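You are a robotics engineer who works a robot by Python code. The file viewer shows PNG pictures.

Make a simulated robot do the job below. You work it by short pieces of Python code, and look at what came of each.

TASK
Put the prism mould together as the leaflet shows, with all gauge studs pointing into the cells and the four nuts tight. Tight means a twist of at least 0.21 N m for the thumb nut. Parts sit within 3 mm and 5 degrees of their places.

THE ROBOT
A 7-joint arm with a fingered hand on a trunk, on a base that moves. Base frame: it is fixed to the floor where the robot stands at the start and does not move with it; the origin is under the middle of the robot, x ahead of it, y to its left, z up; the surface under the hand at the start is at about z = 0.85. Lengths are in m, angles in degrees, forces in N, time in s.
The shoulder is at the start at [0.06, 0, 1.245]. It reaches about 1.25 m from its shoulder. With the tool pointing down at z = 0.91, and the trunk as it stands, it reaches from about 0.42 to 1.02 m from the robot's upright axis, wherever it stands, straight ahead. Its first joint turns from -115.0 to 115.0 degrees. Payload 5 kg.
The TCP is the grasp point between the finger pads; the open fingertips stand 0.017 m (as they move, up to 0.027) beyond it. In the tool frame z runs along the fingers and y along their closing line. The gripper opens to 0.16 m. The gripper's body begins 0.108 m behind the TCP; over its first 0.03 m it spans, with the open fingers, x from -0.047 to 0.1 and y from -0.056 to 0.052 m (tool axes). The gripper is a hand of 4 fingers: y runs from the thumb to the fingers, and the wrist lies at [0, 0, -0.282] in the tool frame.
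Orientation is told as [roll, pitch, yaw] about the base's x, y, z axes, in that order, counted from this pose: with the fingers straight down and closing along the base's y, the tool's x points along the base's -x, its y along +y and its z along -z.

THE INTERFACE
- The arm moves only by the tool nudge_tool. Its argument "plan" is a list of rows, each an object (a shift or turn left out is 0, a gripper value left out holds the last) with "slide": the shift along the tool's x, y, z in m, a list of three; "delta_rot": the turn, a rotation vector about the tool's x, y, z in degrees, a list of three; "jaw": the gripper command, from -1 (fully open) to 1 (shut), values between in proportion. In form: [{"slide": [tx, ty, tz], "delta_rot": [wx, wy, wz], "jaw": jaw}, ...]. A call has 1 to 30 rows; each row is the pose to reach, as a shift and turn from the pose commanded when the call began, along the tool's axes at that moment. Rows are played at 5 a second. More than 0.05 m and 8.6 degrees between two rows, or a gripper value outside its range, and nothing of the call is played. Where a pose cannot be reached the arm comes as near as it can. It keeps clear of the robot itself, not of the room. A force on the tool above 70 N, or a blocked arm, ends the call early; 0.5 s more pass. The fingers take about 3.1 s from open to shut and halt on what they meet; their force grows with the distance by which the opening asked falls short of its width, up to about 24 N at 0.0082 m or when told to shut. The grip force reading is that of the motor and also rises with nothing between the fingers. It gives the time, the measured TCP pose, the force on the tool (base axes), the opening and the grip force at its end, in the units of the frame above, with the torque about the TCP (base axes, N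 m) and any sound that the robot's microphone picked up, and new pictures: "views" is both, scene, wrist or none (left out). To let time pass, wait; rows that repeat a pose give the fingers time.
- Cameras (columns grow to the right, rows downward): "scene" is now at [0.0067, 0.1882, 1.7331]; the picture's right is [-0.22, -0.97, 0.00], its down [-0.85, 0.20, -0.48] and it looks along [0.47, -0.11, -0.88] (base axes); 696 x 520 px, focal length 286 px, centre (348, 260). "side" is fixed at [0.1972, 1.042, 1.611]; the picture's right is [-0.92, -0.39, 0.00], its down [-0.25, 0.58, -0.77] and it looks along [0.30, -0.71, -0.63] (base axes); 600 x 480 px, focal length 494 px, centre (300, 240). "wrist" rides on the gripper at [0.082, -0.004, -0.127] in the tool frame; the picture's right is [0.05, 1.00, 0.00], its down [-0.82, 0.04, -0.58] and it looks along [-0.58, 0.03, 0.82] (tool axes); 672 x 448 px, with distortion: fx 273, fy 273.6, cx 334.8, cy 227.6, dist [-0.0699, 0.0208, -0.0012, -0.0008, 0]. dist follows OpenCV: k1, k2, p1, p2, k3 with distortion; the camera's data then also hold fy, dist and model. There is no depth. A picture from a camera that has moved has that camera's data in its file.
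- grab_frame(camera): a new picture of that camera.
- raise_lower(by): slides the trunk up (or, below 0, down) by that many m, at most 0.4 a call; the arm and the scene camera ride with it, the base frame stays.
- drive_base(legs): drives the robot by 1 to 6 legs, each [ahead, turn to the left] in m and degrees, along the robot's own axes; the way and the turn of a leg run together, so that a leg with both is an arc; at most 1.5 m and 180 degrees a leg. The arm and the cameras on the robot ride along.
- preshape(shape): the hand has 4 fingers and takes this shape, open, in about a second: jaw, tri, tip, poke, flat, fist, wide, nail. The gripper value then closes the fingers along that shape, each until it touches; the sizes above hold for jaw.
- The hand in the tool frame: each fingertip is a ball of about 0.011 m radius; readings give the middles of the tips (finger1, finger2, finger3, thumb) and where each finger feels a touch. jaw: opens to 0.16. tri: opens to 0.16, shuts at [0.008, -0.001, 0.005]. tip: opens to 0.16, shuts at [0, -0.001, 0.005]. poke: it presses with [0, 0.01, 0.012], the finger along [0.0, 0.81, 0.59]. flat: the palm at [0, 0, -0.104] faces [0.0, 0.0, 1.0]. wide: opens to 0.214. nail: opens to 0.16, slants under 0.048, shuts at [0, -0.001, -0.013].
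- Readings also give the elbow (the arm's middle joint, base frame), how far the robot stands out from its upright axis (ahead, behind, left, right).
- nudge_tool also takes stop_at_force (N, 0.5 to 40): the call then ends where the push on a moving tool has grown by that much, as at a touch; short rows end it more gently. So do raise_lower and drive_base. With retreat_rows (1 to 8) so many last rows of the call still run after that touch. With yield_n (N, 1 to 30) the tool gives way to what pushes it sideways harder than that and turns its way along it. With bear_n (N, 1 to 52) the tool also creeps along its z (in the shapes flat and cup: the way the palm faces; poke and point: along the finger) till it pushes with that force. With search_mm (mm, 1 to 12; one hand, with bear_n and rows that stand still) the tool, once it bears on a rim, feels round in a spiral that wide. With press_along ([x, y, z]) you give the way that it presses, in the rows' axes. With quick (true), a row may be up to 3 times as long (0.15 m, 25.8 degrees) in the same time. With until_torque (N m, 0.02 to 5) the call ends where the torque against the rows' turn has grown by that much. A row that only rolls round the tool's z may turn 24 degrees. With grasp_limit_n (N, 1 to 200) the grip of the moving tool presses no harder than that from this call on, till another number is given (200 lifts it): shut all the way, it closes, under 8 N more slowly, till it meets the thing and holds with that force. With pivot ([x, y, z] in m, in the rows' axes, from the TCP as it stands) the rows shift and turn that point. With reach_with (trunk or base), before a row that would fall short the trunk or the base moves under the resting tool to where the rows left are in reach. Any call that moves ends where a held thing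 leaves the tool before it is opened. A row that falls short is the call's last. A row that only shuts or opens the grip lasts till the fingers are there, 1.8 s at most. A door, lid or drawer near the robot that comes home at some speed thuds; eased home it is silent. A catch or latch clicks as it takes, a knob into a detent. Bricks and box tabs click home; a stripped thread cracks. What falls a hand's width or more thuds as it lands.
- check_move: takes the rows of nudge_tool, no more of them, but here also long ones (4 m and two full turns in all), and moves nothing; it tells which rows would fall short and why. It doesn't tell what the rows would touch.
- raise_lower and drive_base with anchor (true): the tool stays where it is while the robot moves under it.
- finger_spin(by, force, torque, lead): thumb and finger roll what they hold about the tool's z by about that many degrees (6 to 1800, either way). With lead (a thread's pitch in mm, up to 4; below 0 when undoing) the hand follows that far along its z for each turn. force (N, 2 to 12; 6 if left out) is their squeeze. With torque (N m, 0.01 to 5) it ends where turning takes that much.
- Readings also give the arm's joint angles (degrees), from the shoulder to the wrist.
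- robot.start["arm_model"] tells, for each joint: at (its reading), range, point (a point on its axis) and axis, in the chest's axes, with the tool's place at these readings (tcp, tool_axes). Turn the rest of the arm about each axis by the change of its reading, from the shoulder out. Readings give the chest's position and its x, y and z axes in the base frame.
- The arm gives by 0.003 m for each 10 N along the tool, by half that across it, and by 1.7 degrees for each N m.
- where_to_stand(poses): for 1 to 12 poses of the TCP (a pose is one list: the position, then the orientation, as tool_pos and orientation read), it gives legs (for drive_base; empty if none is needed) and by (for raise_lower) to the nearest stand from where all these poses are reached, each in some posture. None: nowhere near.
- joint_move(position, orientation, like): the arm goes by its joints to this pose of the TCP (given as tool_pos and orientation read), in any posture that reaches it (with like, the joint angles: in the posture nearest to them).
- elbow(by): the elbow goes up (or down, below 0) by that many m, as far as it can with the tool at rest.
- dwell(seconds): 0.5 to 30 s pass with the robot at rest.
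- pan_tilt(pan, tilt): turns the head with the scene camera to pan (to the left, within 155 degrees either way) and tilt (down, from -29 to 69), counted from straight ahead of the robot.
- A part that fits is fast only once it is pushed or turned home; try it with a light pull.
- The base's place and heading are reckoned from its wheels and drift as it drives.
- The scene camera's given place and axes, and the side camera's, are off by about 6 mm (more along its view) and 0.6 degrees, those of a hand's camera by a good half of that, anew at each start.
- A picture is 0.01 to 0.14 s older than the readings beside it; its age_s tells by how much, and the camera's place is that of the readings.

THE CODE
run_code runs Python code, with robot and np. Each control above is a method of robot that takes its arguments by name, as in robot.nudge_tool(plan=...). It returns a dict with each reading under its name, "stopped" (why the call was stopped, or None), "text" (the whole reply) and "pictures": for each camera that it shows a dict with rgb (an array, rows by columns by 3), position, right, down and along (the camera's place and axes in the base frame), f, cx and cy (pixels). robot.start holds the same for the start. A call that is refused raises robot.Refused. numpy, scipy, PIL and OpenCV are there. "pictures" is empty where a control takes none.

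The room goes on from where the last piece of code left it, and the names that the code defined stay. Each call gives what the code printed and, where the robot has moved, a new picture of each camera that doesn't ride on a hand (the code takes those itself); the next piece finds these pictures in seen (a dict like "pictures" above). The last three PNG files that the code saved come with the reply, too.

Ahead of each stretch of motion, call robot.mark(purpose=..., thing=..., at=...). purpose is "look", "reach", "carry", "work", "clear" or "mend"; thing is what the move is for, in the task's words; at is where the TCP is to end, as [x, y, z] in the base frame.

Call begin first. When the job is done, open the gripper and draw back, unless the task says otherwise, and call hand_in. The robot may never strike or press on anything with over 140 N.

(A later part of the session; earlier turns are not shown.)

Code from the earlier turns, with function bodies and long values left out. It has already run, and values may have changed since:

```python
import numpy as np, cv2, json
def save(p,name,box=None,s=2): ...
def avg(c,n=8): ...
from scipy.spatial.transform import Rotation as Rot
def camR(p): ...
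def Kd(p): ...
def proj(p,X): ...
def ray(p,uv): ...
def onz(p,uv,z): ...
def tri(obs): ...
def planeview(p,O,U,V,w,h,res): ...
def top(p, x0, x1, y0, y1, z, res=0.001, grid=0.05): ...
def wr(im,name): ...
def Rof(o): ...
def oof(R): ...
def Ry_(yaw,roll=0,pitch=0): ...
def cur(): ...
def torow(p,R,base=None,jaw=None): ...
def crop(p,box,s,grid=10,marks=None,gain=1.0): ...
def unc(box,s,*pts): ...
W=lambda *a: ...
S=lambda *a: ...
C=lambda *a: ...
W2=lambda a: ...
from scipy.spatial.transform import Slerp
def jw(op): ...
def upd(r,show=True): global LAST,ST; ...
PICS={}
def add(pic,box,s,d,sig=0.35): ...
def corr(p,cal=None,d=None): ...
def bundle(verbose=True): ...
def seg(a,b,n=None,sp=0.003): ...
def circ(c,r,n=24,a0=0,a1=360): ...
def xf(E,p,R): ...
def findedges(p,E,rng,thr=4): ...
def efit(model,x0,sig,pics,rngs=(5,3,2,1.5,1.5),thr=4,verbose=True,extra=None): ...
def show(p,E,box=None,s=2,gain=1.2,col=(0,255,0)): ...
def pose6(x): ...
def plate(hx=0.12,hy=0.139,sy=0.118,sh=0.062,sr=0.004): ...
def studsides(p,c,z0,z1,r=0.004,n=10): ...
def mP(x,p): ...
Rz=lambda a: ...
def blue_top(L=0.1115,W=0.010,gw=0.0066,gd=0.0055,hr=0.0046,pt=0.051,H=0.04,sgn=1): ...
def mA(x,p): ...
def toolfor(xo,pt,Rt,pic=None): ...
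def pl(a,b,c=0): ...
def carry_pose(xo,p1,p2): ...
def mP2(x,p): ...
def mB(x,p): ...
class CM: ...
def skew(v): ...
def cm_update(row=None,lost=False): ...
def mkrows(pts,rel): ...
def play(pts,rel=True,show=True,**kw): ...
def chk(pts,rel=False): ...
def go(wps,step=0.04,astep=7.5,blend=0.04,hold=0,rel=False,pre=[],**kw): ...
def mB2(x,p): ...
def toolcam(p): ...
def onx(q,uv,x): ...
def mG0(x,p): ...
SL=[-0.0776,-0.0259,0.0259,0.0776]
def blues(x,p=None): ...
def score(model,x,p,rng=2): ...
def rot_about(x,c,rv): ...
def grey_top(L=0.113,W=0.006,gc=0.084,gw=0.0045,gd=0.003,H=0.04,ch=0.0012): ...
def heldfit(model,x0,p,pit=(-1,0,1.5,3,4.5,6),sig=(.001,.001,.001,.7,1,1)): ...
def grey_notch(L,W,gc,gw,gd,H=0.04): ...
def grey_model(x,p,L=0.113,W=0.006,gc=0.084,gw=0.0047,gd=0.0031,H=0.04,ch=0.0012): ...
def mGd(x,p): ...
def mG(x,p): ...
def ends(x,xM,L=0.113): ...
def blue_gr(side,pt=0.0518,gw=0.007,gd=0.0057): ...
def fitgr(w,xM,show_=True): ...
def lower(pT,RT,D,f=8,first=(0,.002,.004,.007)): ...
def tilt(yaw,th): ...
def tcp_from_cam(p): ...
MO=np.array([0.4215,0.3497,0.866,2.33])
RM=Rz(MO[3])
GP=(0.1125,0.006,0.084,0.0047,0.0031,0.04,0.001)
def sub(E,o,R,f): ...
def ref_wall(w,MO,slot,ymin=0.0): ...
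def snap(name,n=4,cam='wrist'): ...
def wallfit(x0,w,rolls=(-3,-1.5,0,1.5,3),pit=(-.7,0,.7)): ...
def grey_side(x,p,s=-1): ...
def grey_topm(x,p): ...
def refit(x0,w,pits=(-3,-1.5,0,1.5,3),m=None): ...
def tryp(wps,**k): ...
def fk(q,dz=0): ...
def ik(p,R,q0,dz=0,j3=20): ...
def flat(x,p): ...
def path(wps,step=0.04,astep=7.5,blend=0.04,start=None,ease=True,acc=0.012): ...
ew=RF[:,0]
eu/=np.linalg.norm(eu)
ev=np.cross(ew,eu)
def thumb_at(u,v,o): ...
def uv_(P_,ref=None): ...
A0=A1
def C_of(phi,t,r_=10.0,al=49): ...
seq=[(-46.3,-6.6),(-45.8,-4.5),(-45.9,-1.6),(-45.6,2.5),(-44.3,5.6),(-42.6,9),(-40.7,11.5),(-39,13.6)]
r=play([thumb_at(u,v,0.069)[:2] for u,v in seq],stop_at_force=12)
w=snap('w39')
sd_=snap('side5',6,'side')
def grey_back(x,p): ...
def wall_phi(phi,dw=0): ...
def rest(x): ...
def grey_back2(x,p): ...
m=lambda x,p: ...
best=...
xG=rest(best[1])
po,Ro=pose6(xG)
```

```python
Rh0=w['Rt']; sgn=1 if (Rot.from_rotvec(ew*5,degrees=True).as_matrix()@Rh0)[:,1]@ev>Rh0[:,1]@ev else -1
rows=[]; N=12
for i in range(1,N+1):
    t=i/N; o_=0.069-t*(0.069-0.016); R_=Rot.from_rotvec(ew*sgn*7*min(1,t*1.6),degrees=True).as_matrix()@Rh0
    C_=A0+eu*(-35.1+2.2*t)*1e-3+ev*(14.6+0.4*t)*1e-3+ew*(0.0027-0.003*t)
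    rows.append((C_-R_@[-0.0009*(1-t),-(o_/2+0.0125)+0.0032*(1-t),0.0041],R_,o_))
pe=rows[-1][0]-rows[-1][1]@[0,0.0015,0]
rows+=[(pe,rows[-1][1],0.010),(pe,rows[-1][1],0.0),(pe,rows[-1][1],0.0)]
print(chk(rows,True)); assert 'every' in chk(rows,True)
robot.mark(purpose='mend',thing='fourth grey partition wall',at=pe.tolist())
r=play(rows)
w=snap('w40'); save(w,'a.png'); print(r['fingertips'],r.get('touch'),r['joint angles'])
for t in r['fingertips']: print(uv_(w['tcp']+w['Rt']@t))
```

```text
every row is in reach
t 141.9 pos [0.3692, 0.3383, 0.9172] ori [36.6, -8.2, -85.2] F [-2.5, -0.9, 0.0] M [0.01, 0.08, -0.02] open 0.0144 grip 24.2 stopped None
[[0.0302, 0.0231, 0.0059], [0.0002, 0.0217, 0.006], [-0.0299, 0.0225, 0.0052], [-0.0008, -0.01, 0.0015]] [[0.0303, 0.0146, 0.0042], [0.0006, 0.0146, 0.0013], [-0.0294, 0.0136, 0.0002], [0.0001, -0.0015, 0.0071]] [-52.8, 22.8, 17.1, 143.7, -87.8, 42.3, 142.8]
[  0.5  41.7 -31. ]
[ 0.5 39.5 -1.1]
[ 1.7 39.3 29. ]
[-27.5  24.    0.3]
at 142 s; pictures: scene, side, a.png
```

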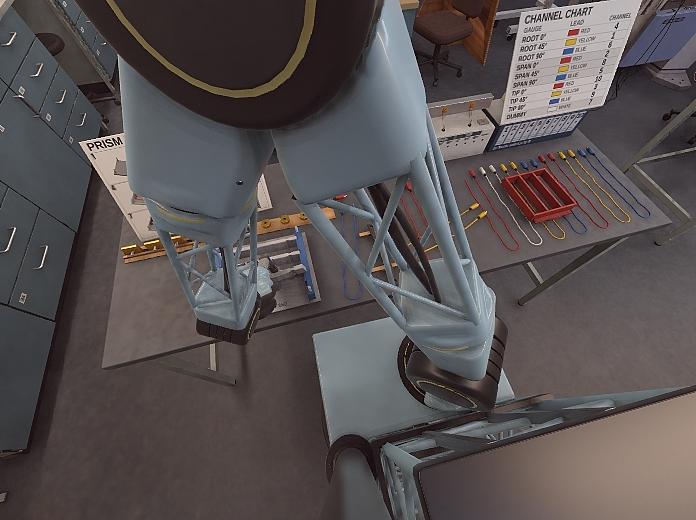

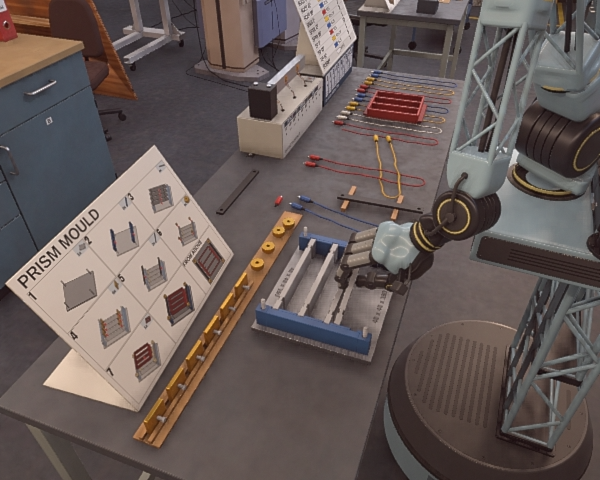

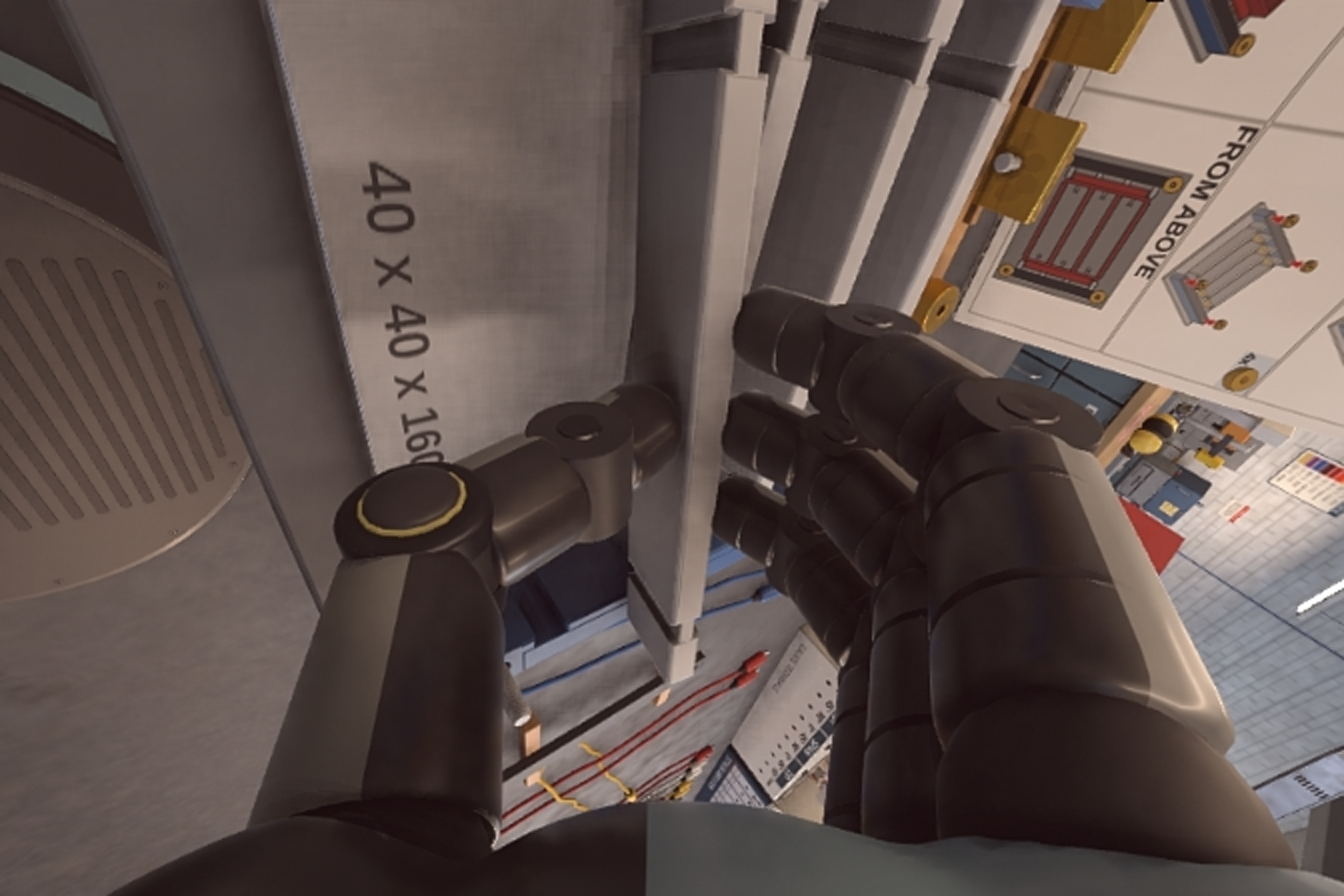

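```python
p0,Rc=cur()
robot.mark(purpose='mend',thing='fourth grey partition wall',at=(p0-eu*0.025).tolist())
print(chk([(p0-eu*.025,Rc)],True))
sl=Slerp([0,1],Rot.from_matrix([Rc,Rot.from_rotvec(ew*-sgn*8,degrees=True).as_matrix()@Rc]))
r=play([(p0-eu*0.025*t+ev*0.001*t,sl(t**2).as_matrix()) for t in(.06,.18,.33,.5,.67,.82,.94,1)],stop_at_force=10)
w=snap('w41'); save(w,'a.png'); print(r['fingertips'],r.get('touch'),r['joint angles'])
for t in r['fingertips']: print(uv_(w['tcp']+w['Rt']@t))
def rest2(x):  # standing on its front lower edge: phi, along, u, v, yaw, pitch
    y=wall_phi(x[0],x[1]); y[:3]+=eu*x[2]+ev*x[3]; return rot_about(y,y[:3],ev*x[4]+eu*x[5])
m=lambda x,p: grey_side(rest2(x),p)
best=None
for phi in(70,76,82,88):
  for du in(-.018,-.022,-.026,-.03):
    x=efit(m,[phi,0.001,du,-.001,0,0],[4,.003,.003,.001,1,.5],[w],rngs=(6,4,2,1.5),verbose=False); s=score(m,x,w)
    if best is None or s>best[0]: best=(s,x)
print(best); xG=rest2(best[1]); po,Ro=pose6(xG)
for t in r['fingertips']: print('tip in wall frame',Ro.T@(w['tcp']+w['Rt']@t-po))
wr(show(w,grey_side(xG,w),(260,0,440,350),3.5),'b.png')
```

```text
every row is in reach
t 144.0 pos [0.3468, 0.337, 0.9192] ori [29.0, -8.0, -85.4] F [-0.1, 1.7, 1.1] M [0.0, -0.1, 0.0] open 0.0134 grip 23.7 stopped None
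[[0.0301, 0.0227, 0.0046], [0.0006, 0.0208, 0.006], [-0.0304, 0.0209, 0.0051], [-0.0008, -0.01, 0.0015]] [[0.0315, 0.0126, 0.0054], [-0.0003, 0.0119, 0.0044], [-0.0305, 0.0118, 0.0029], [0.0004, 0.0005, 0.0029]] [-50.0, 20.2, 19.5, 142.6, -75.3, 37.2, 130.8]
[-24.1  41.1 -32.1]
[-24.1  37.5  -2.7]
[-23.4  36.9  28.3]
[-53.1  26.4  -0.8]
(0.7210526315789474, array([64.828 ,  0.0003, -0.0163, -0.0006, -1.6694, -0.1854]))
tip in wall frame [-0.0252  0.0138  0.0368]
tip in wall frame [0.0042 0.0131 0.0331]
tip in wall frame [0.0352 0.0142 0.0318]
tip in wall frame [ 0.0068 -0.0179  0.0353]
at 144 s; pictures: scene, side, a.png, b.png
```

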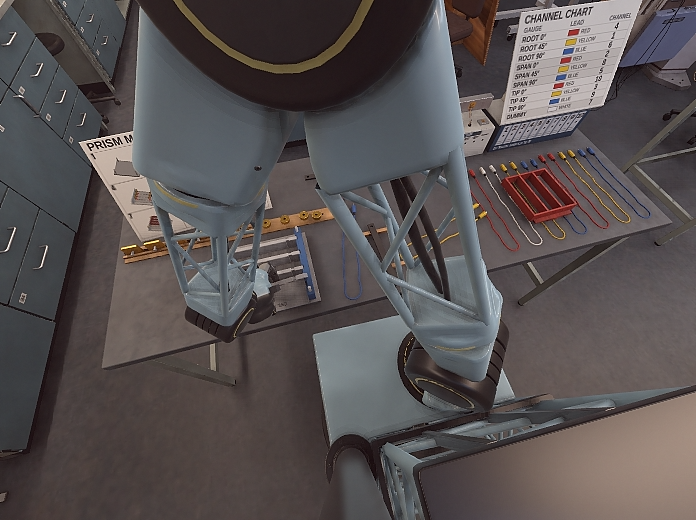

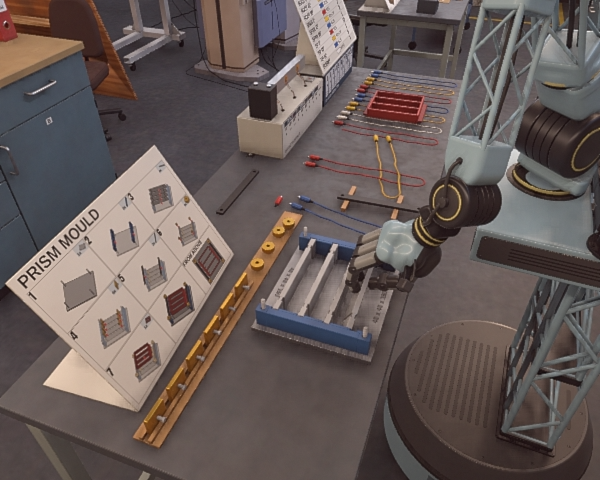

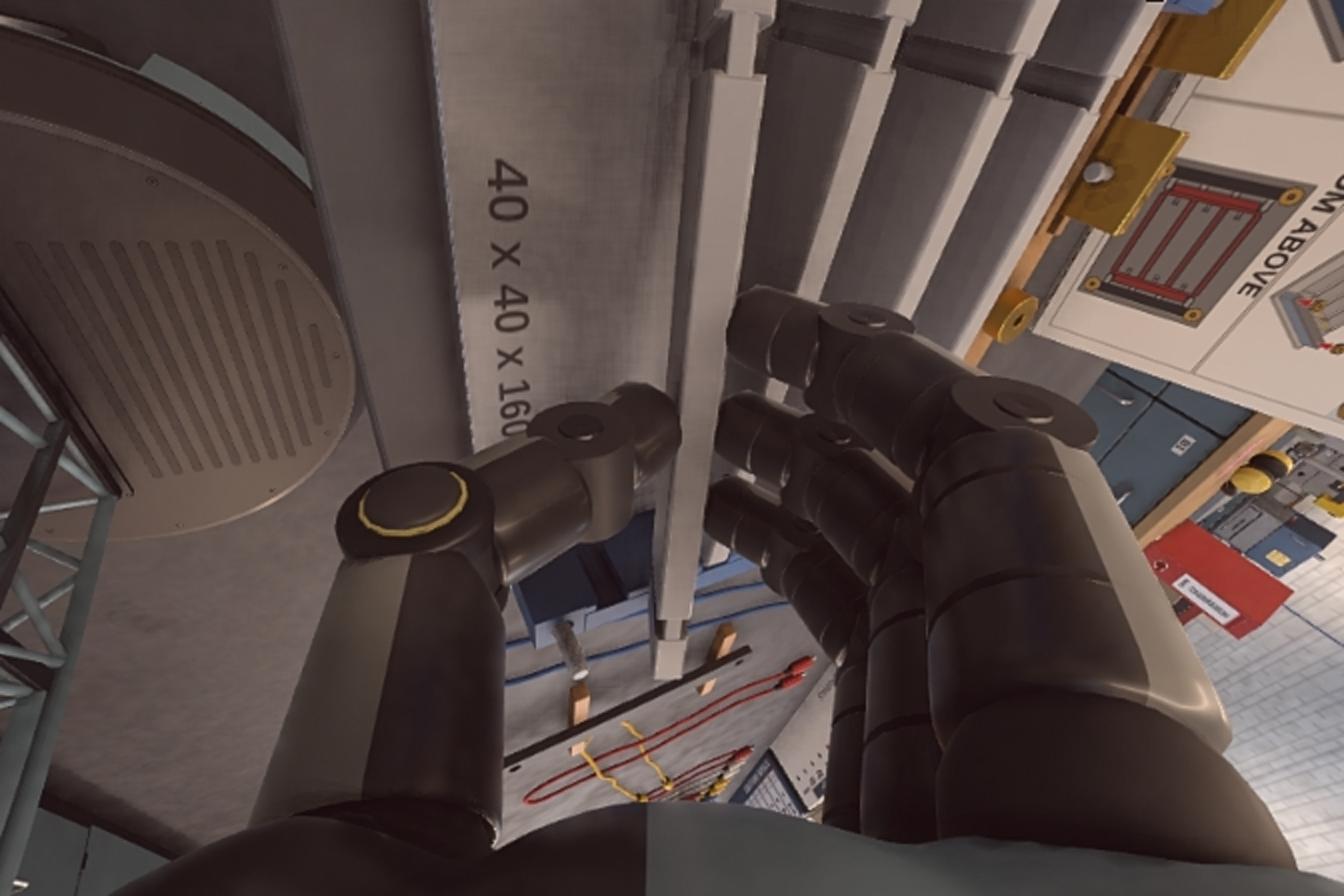

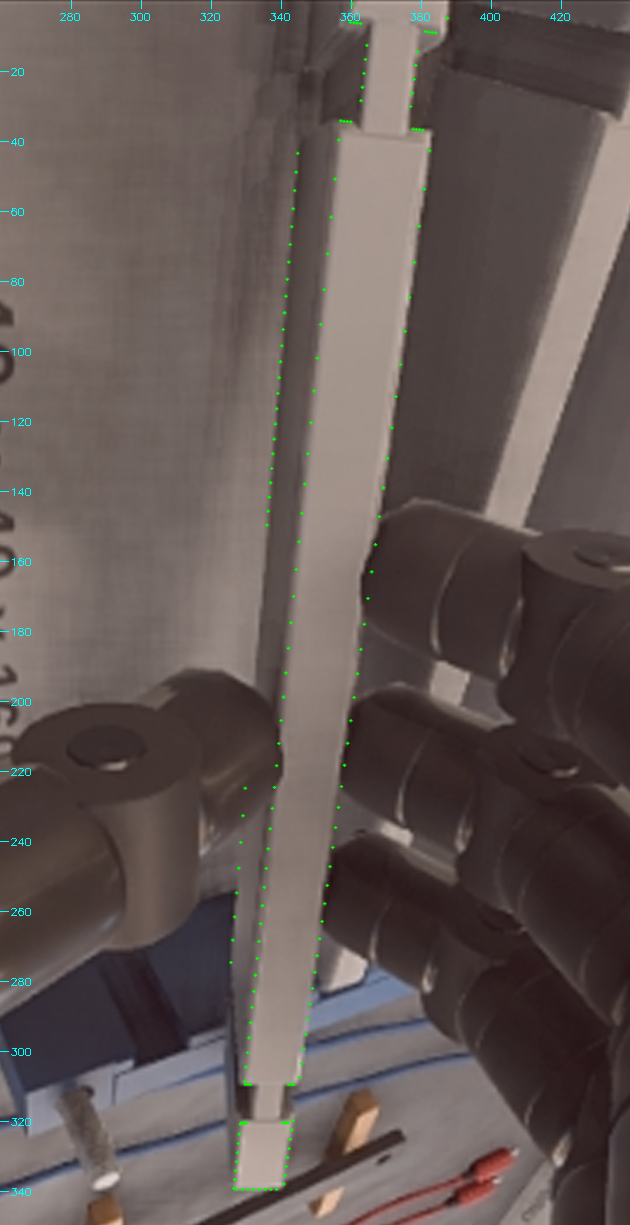

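```python
p0,Rc=cur(); c=p0+Rc@[0,0.005,0.004]
rows=[]
for t in(.05,.15,.3,.45,.6,.75,.88,.96,1):
    D=Rot.from_rotvec(ew*-sgn*25*t,degrees=True).as_matrix()
    rows.append((c+D@(p0-c)+ev*0.001*np.sin(np.pi*t)-eu*0.0*t,D@Rc))
robot.mark(purpose='mend',thing='fourth grey partition wall',at=rows[-1][0].tolist())
assert 'every' in chk(rows,True)
r=play(rows,stop_at_force=10)
w=snap('w42'); save(w,'a.png'); print(r['fingertips'],r.get('touch'),r['joint angles'])
for t in r['fingertips']: print(uv_(w['tcp']+w['Rt']@t))
m=lambda x,p: grey_topm(rest2(x),p)
best=None
for phi in(84,90):
  for du in(-.026,-.029,-.032):
   for yw in(0,-1.5):
    x=efit(m,[phi,0.001,du,-.001,yw,0],[1,.003,.003,.002,1,.5],[w],rngs=(6,4,2,1.5),verbose=False); s=score(m,x,w)
    if best is None or s>best[0]: best=(s,x)
print(best); xG=rest2(best[1]); po,Ro=pose6(xG)
for t in r['fingertips']: print('tip in wall frame',Ro.T@(w['tcp']+w['Rt']@t-po))
wr(show(w,grey_side(xG,w),(260,0,440,350),3.5),'b.png')
sd_=snap('side6',6,'side'); wr(show(sd_,grey_side(xG,w),(300,225,410,355),8),'c.png')
```

```text
t 146.2 pos [0.3467, 0.3383, 0.923] ori [4.2, -7.1, -86.9] F [3.1, 0.3, 6.8] M [0.03, -0.12, -0.06] open 0.0134 grip 23.9 stopped None
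[[0.0301, 0.0227, 0.0046], [0.0006, 0.0208, 0.006], [-0.0304, 0.0209, 0.0051], [-0.0008, -0.01, 0.0015]] [[0.0313, 0.0142, 0.0054], [0.0001, 0.0124, 0.0048], [-0.0297, 0.0126, 0.005], [0.0, 0.0009, 0.0021]] [-26.5, 21.7, 31.6, 133.1, -32.9, 36.3, 81.4]
[-19.7  33.9 -32.2]
[-21.3  30.6  -2.9]
[-21.1  29.6  28.1]
[-52.4  32.7  -1.2]
(0.6962025316455697, array([84.5718,  0.0004, -0.0244, -0.0038, -1.8805, -0.9079]))
tip in wall frame [-0.0254  0.0134  0.0365]
tip in wall frame [0.0039 0.0124 0.0327]
tip in wall frame [0.0349 0.0134 0.0312]
tip in wall frame [ 0.0067 -0.0183  0.0377]
at 146 s; pictures: scene, side, a.png, b.png, c.png
```

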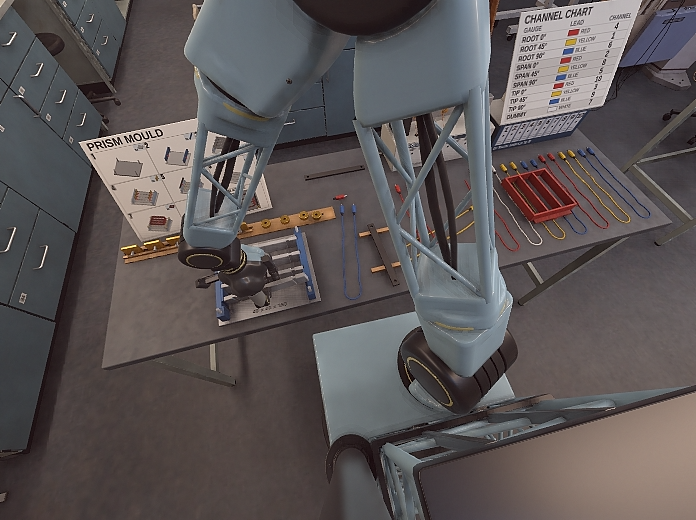

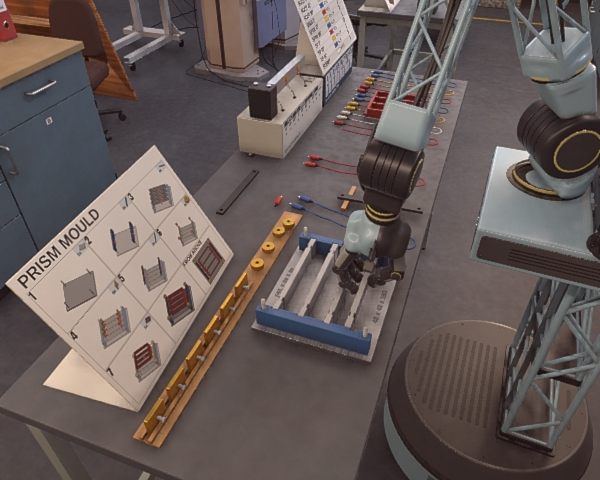

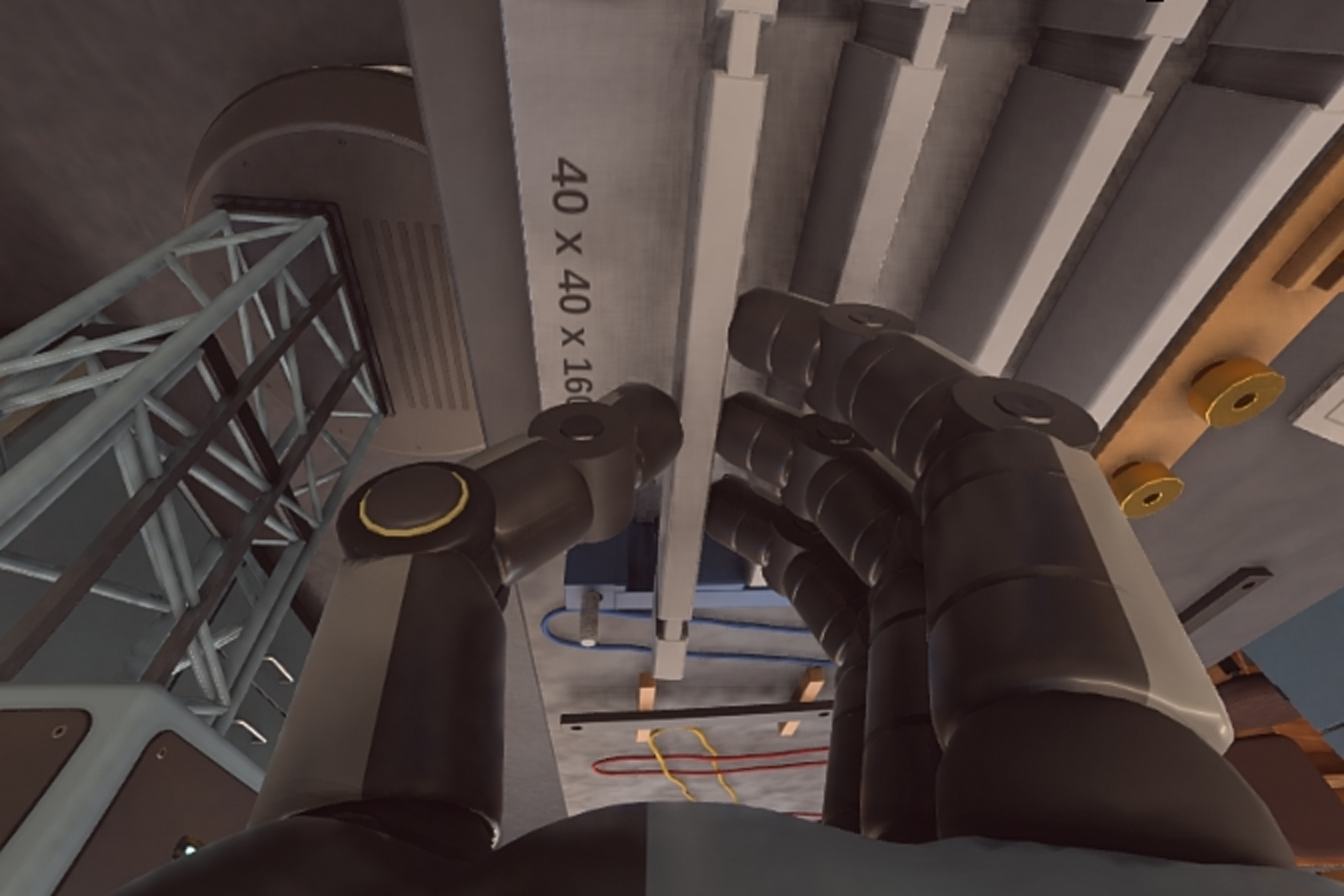

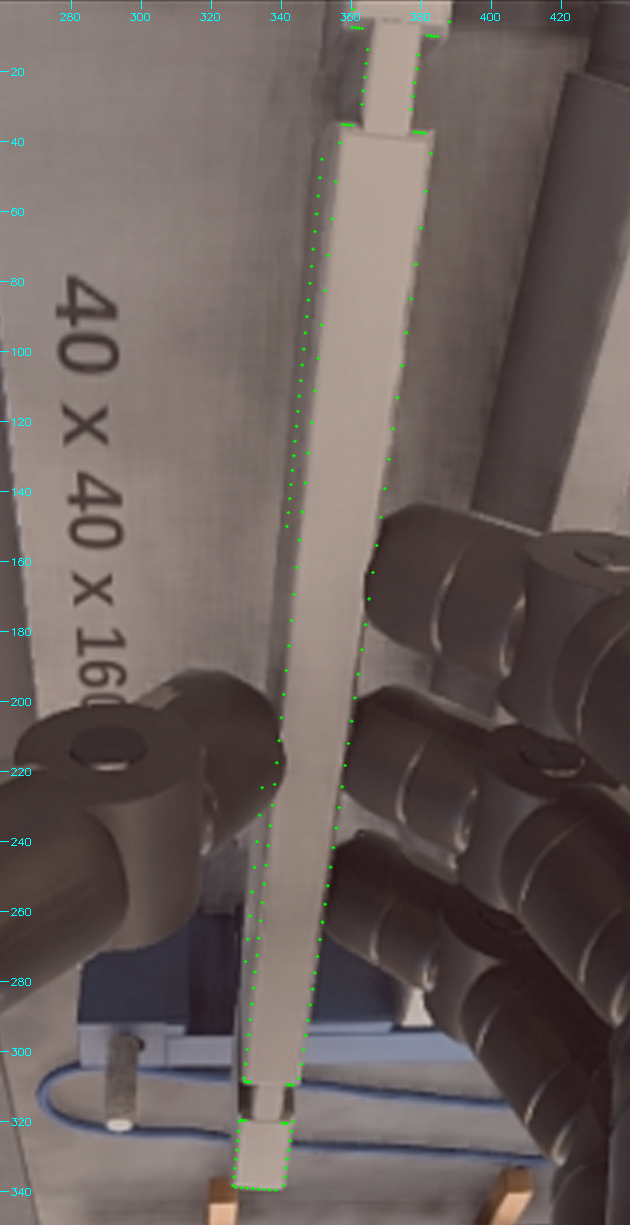

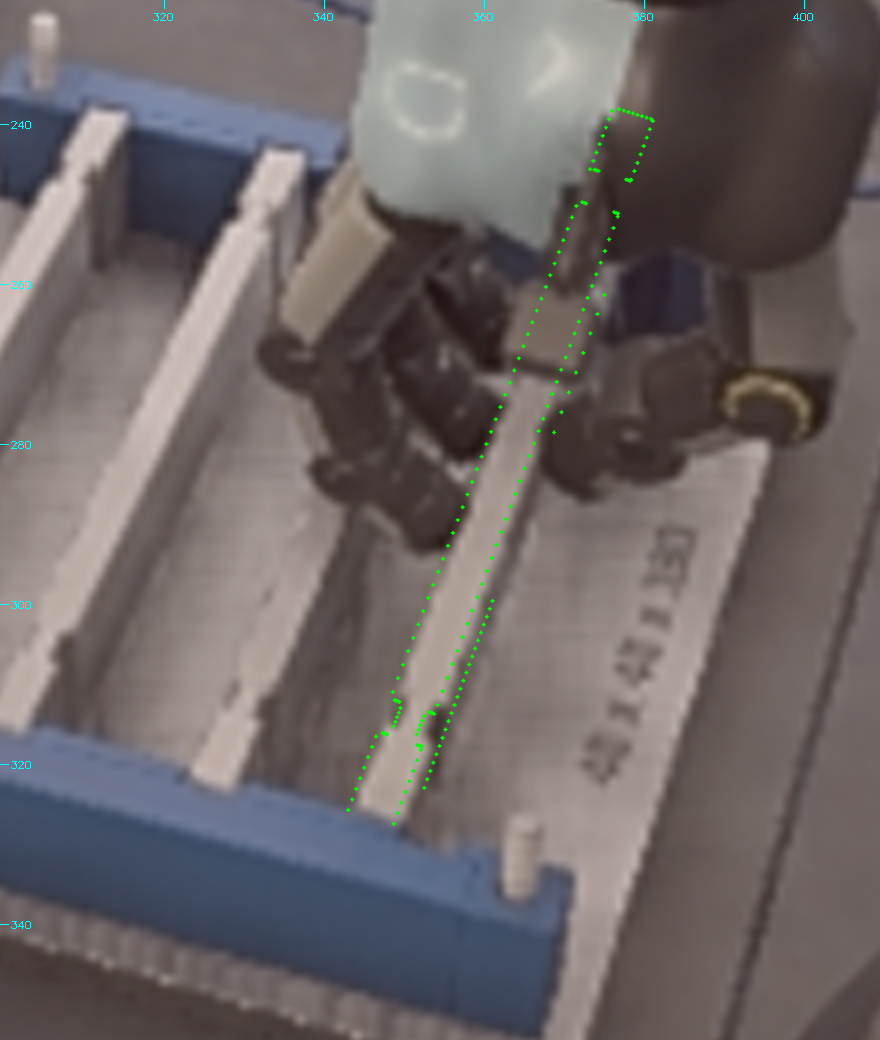

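```python
p0,Rc=cur()
g=p0+eu*0.0065-ev*0.0035-ew*0.005
robot.mark(purpose='mend',thing='fourth grey partition wall',at=g.tolist())
r=play([(p0+ev*0.0015,Rc),(p0+ev*0.0015+eu*0.002,Rc,0.025),(p0+ev*0.0015+eu*0.005,Rc,0.025),(p0+eu*0.0065-ew*.002,Rc),(g,Rc),(g,Rc)])
w=snap('w43'); save(w,'a.png'); print(r['fingertips'],r.get('touch'))
for t in r['fingertips']: print(uv_(w['tcp']+w['Rt']@t))
best=None
for du in(-.022,-.025,-.028):
   for yw in(0,-1.5):
    x=efit(m,[90,0.001,du,-.001,yw,0],[.3,.003,.003,.002,1,.5],[w],rngs=(6,4,2,1.5),verbose=False); s=score(m,x,w)
    if best is None or s>best[0]: best=(s,x)
print(best); xG=rest2(best[1]); po,Ro=pose6(xG)
for t in r['fingertips']: print('tip in wall frame',Ro.T@(w['tcp']+w['Rt']@t-po))
wr(show(w,grey_side(xG,w),(260,0,440,350),3.5),'b.png')
```

```text
t 147.9 pos [0.3542, 0.3413, 0.9166] ori [3.8, -7.3, -86.7] F [-0.2, 0.0, 0.8] M [0.01, -0.03, 0.02] open 0.0232 grip 0.1 stopped None
[[0.0302, 0.0226, 0.0053], [0.0005, 0.0236, 0.005], [-0.0299, 0.0219, 0.004], [-0.0003, -0.0166, 0.0019]] None
[-14.   27.4 -36.9]
[-12.7  26.1  -7.2]
[-14.2  25.2  23.2]
[-53.   26.3  -6. ]
(0.6582278481012658, array([90.044 , -0.    , -0.0268, -0.0024, -1.2234, -0.1891]))
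tip in wall frame [-0.0302  0.0182  0.0299]
tip in wall frame [-0.0005  0.02    0.0285]
tip in wall frame [0.0299 0.0192 0.0275]
tip in wall frame [ 0.0015 -0.0202  0.0287]
at 148 s; pictures: scene, side, a.png, b.png
```

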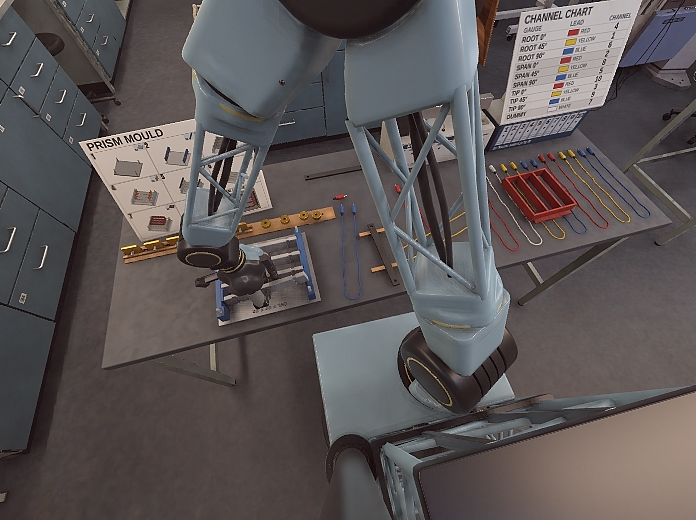

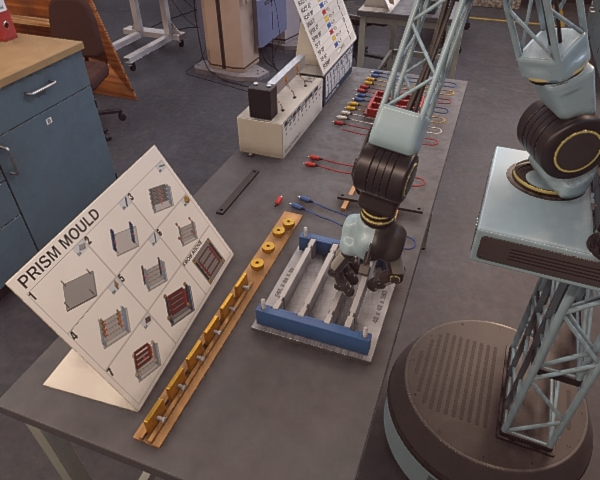

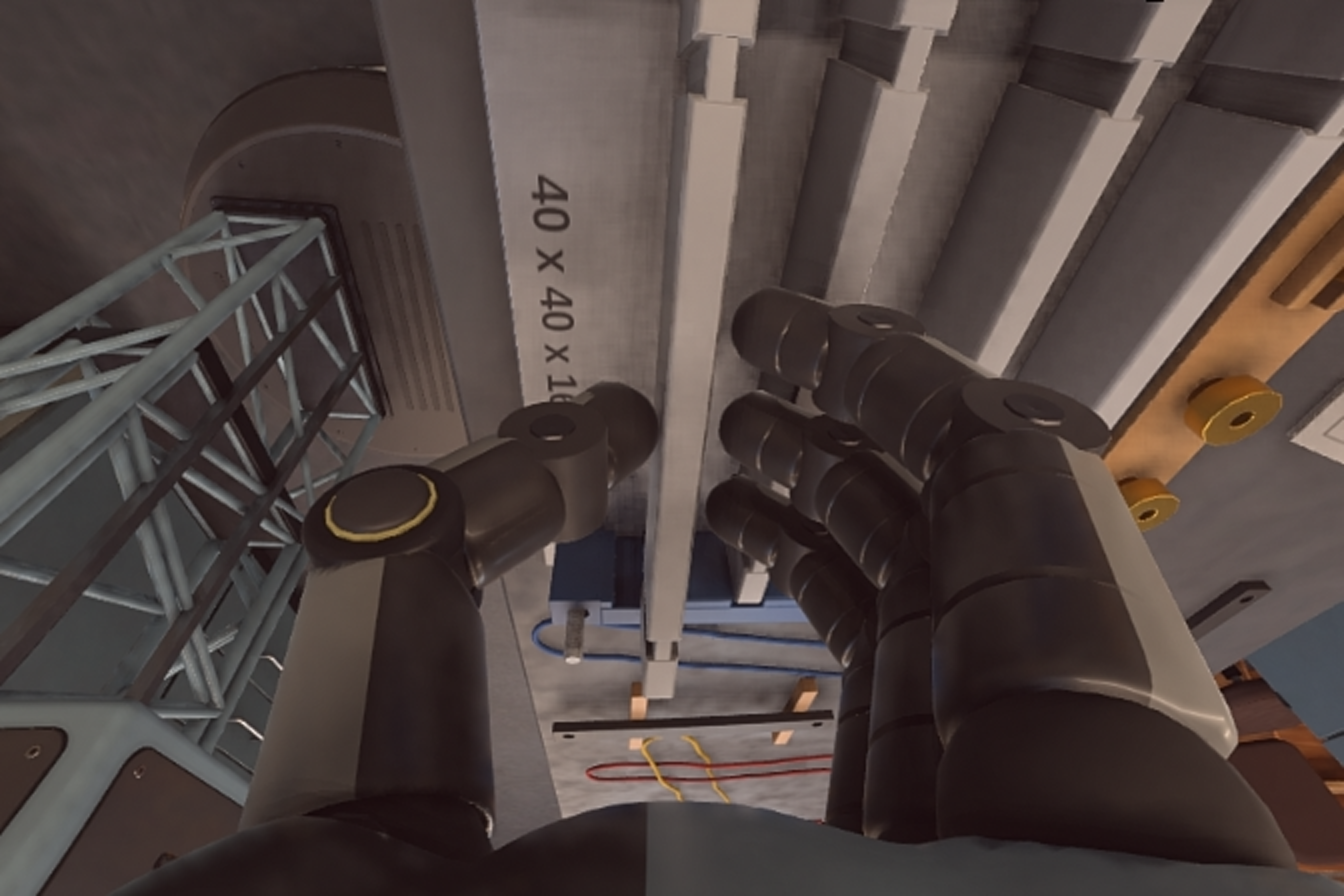

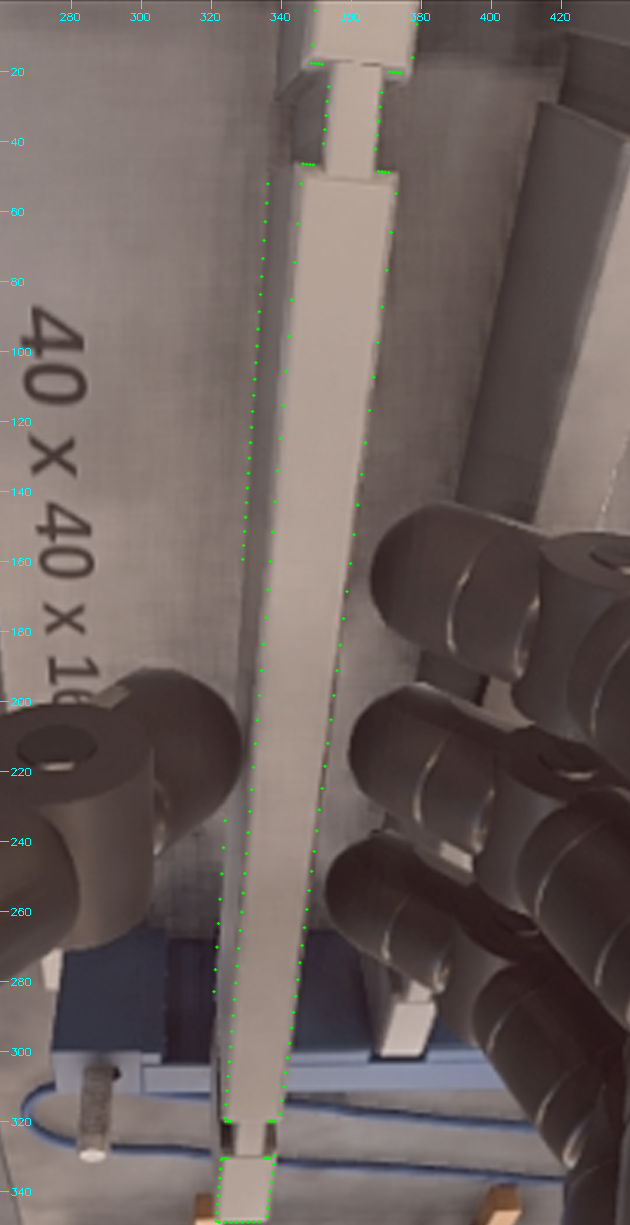

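```python
p0,Rc=cur(); g=p0-ev*0.0015
r=play([(g,Rc),(g,Rc,0.0),(g,Rc,0.0),(g,Rc,0.0)]); print(r['fingertips'],r.get('touch'))
w=snap('w44')
x=efit(m,best[1],[.3,.002,.002,.002,1,.5],[w],rngs=(5,3,2,1.5)); xG1=rest2(x)
po,Ro=pose6(xG1)
for t in r['fingertips']: print('tip in wall frame',Ro.T@(w['tcp']+w['Rt']@t-po))
assert r['gripper_force']>20 and 0.004<r['opening']<0.016
c=RM.T@(po-MO[:3]); Rl=Rz(MO[3]-90)
pM,RMid=toolfor(xG1,MO[:3]+RM@[c[0],c[1]+0.000,0.049],Rl@Rot.from_euler('y',-0.5,degrees=True).as_matrix(),w)
pT,RT=toolfor(xG1,MO[:3]+RM@[SL[0]+0.001,-0.0002,0.047],Rl,w); print(pT,oof(RT))
robot.mark(purpose='carry',thing='fourth grey partition wall',at=(pT-[0,0,.047]).tolist())
r=go([(pM,RMid),(pT,RT)],step=0.007,astep=2.5,blend=0.003,rel=True)
w=snap('w45'); save(w,'a.png'); print(r['fingertips'],r.get('touch'))
xG2=wallfit(refit(carry_pose(xG1,PICS['w44'],w),w,(-1,0,1)),w); ends(xG2,MO,GP[0])
xr,Er=ref_wall(w,MO,SL[1]); o=fitgr(w,MO)
E=np.vstack([grey_side(xG2,w),Er,o[-1][1],o[1][1]])
wr(np.vstack([show(w,E,(300,0,460,90),7.5),show(w,E,(260,270,420,360),7.5)]),'b.png')
```

```text
t 149.7 pos [0.3535, 0.3423, 0.9172] ori [4.0, -7.3, -86.9] F [2.4, -0.3, -0.6] M [-0.01, -0.06, 0.0] open 0.0087 grip 23.7 stopped None
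[[0.0299, 0.0159, 0.0067], [-0.0004, 0.0152, 0.0062], [-0.0303, 0.0149, 0.0061], [0.0003, -0.0139, 0.0027]] [[0.0316, 0.0079, 0.0052], [0.0001, 0.0072, 0.0059], [-0.0296, 0.0072, 0.0052], [-0.0003, -0.0048, 0.0048]]
fit [90.0054  0.0009 -0.0265 -0.0015 -1.1773 -0.9192] 
 sd [0.2916 0.0001 0.0002 0.0004 0.0458 0.2434] n 145 med 0.32 inl 0.8
tip in wall frame [-0.0305  0.0124  0.028 ]
tip in wall frame [-0.0002  0.0126  0.0262]
tip in wall frame [0.0296 0.0132 0.0241]
tip in wall frame [ 0.0001 -0.0167  0.0277]
[0.342  0.346  0.9443] [  4.0915   4.2363 -85.9383]
t 151.8 pos [0.3415, 0.3448, 0.9423] ori [4.2, 3.8, -86.2] F [-0.2, 0.1, -8.0] M [-0.03, 0.0, -0.02] open 0.0085 grip 24.2 stopped None
[[0.0299, 0.0159, 0.0067], [-0.0004, 0.0152, 0.0062], [-0.0303, 0.0149, 0.0061], [0.0003, -0.0139, 0.0027]] [[0.0301, 0.0079, 0.0048], [-0.0002, 0.0067, 0.0067], [-0.0301, 0.0058, 0.0055], [0.0001, -0.005, 0.0046]]
held [  0.3434   0.3459   0.9139   0.018    0.6687 -87.744 ] 0.77
held [  0.3431   0.3457   0.914   -0.4782   0.8439 -87.7112] score 0.8
near bottom [-0.0784  0.1117  0.0497] far bottom [-0.0786 -0.1133  0.0463]
ref wall offset mm [ 2.3977  0.1992 -0.3342]
groove offsets mm: left [0.3461 0.5798] right [2.2675 0.3867]
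at 152 s; pictures: scene, side, a.png, b.png
```

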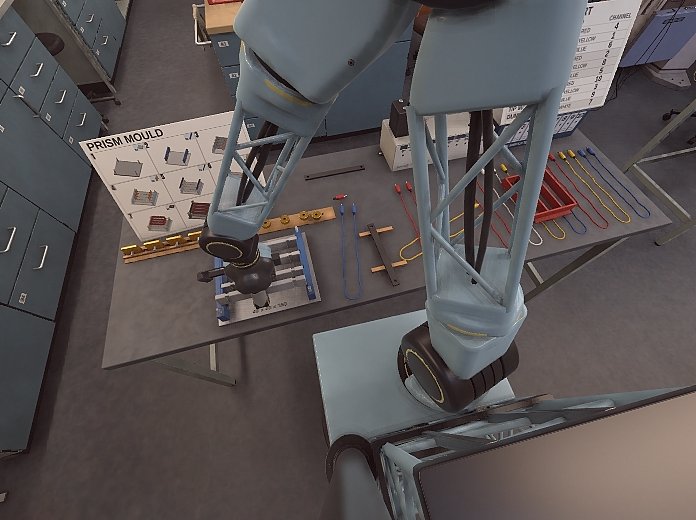

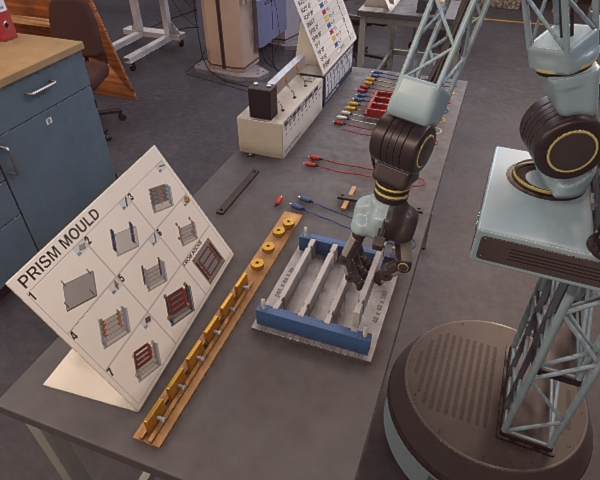

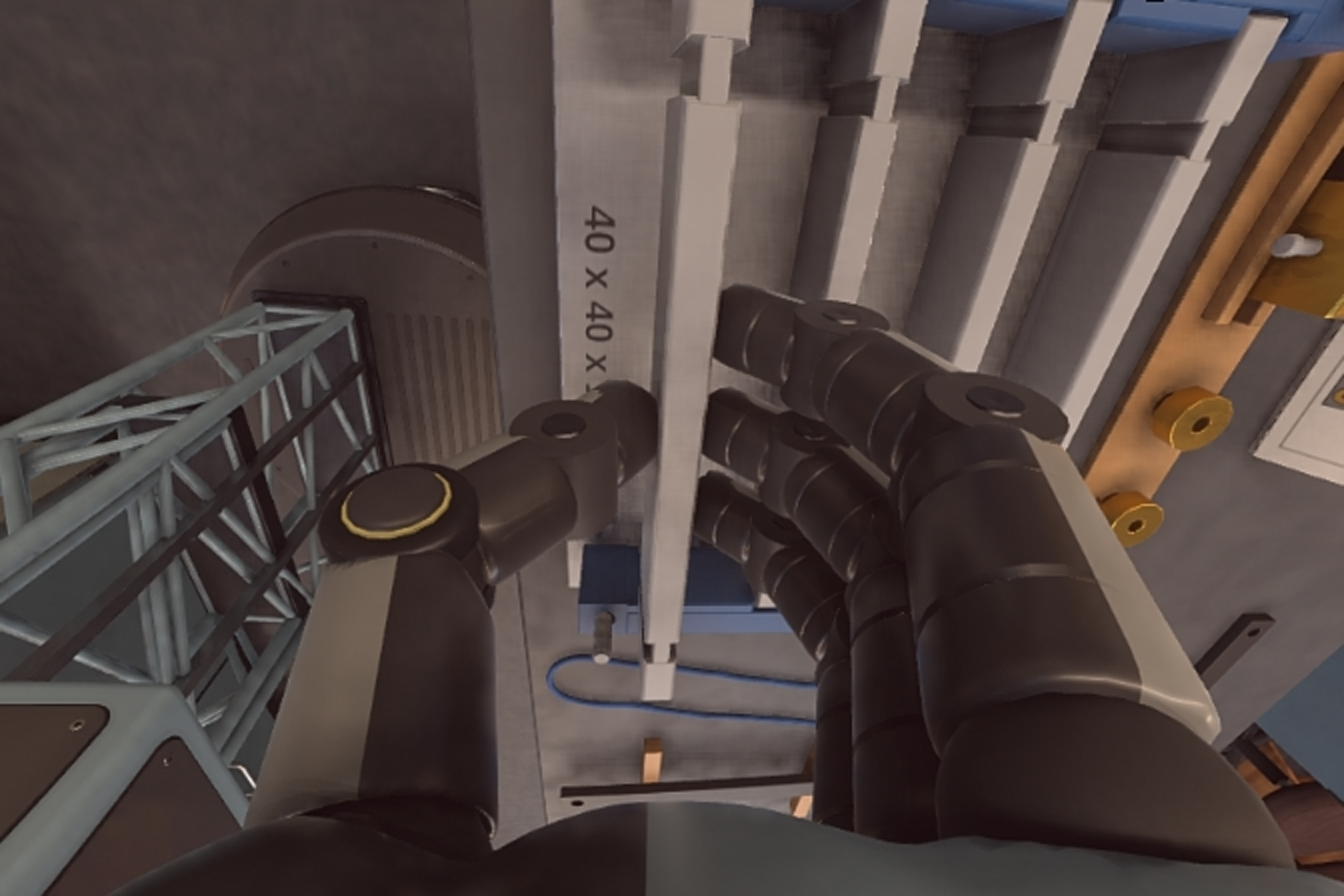

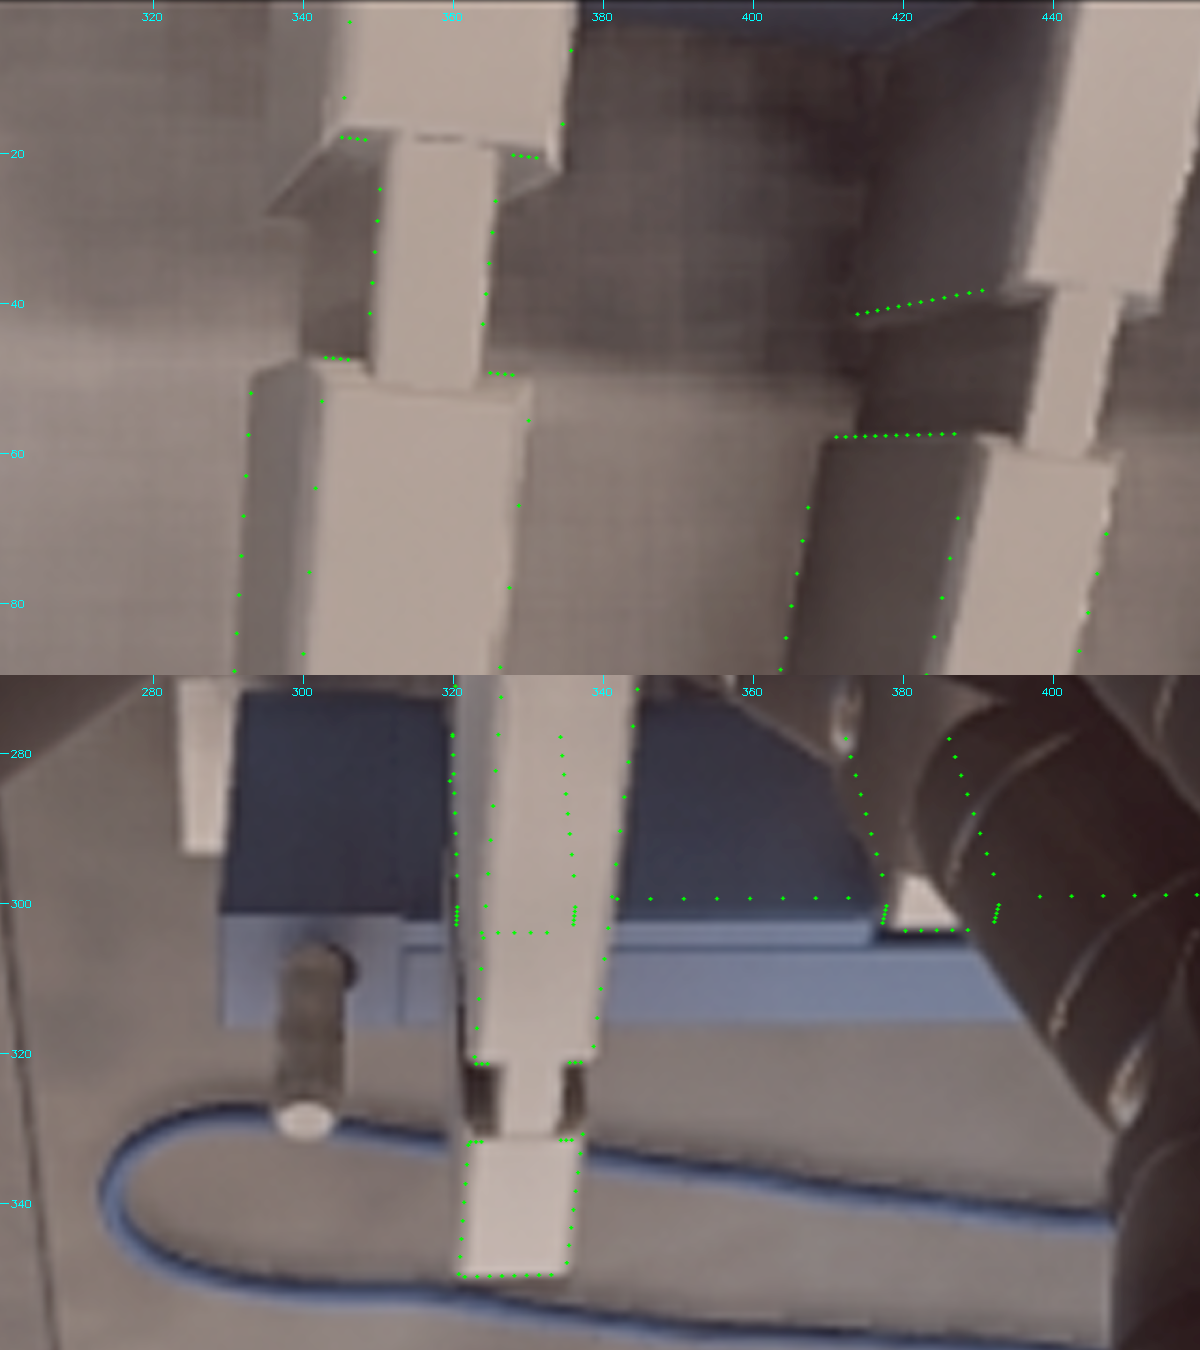

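```python
def mtop(p,x0,x1,y0,y1,z,res=0.0001,grid=0.005,M=None,gain=1.3):
    M=MO if M is None else M; R=Rz(M[3])
    im=planeview(p,M[:3]+R@[x0,y1,z],R[:,0],-R[:,1],x1-x0,y1-y0,res); im=np.clip(255*(im/255.)**(1/gain),0,255).astype(np.uint8).copy()
    for x in np.arange(np.ceil(x0/grid)*grid,x1,grid):
        c=int(round((x-x0)/res)); cv2.line(im,(c,0),(c,10),(0,255,255),1); cv2.putText(im,'%d'%round(x*1e3),(c-12,22),0,0.36,(0,255,255),1)
        for y in np.arange(np.ceil(y0/grid)*grid,y1,grid): cv2.circle(im,(c,int(round((y1-y)/res))),1,(0,255,0),-1)
    for y in np.arange(np.ceil(y0/grid)*grid,y1,grid):
        cv2.putText(im,'%d'%round(y*1e3),(2,int(round((y1-y)/res))+4),0,0.36,(0,255,255),1)
    return im
wr(np.vstack([mtop(PICS[k],-0.095,0.045,0.072,0.12,0.04) for k in('w35','w45')]),'a.png')
wr(np.vstack([mtop(PICS[k],-0.12,0.0,-0.135,-0.1,0.04) for k in('w35','w45')]),'b.png')
```

```text
at 152 s; pictures: a.png, b.png
```

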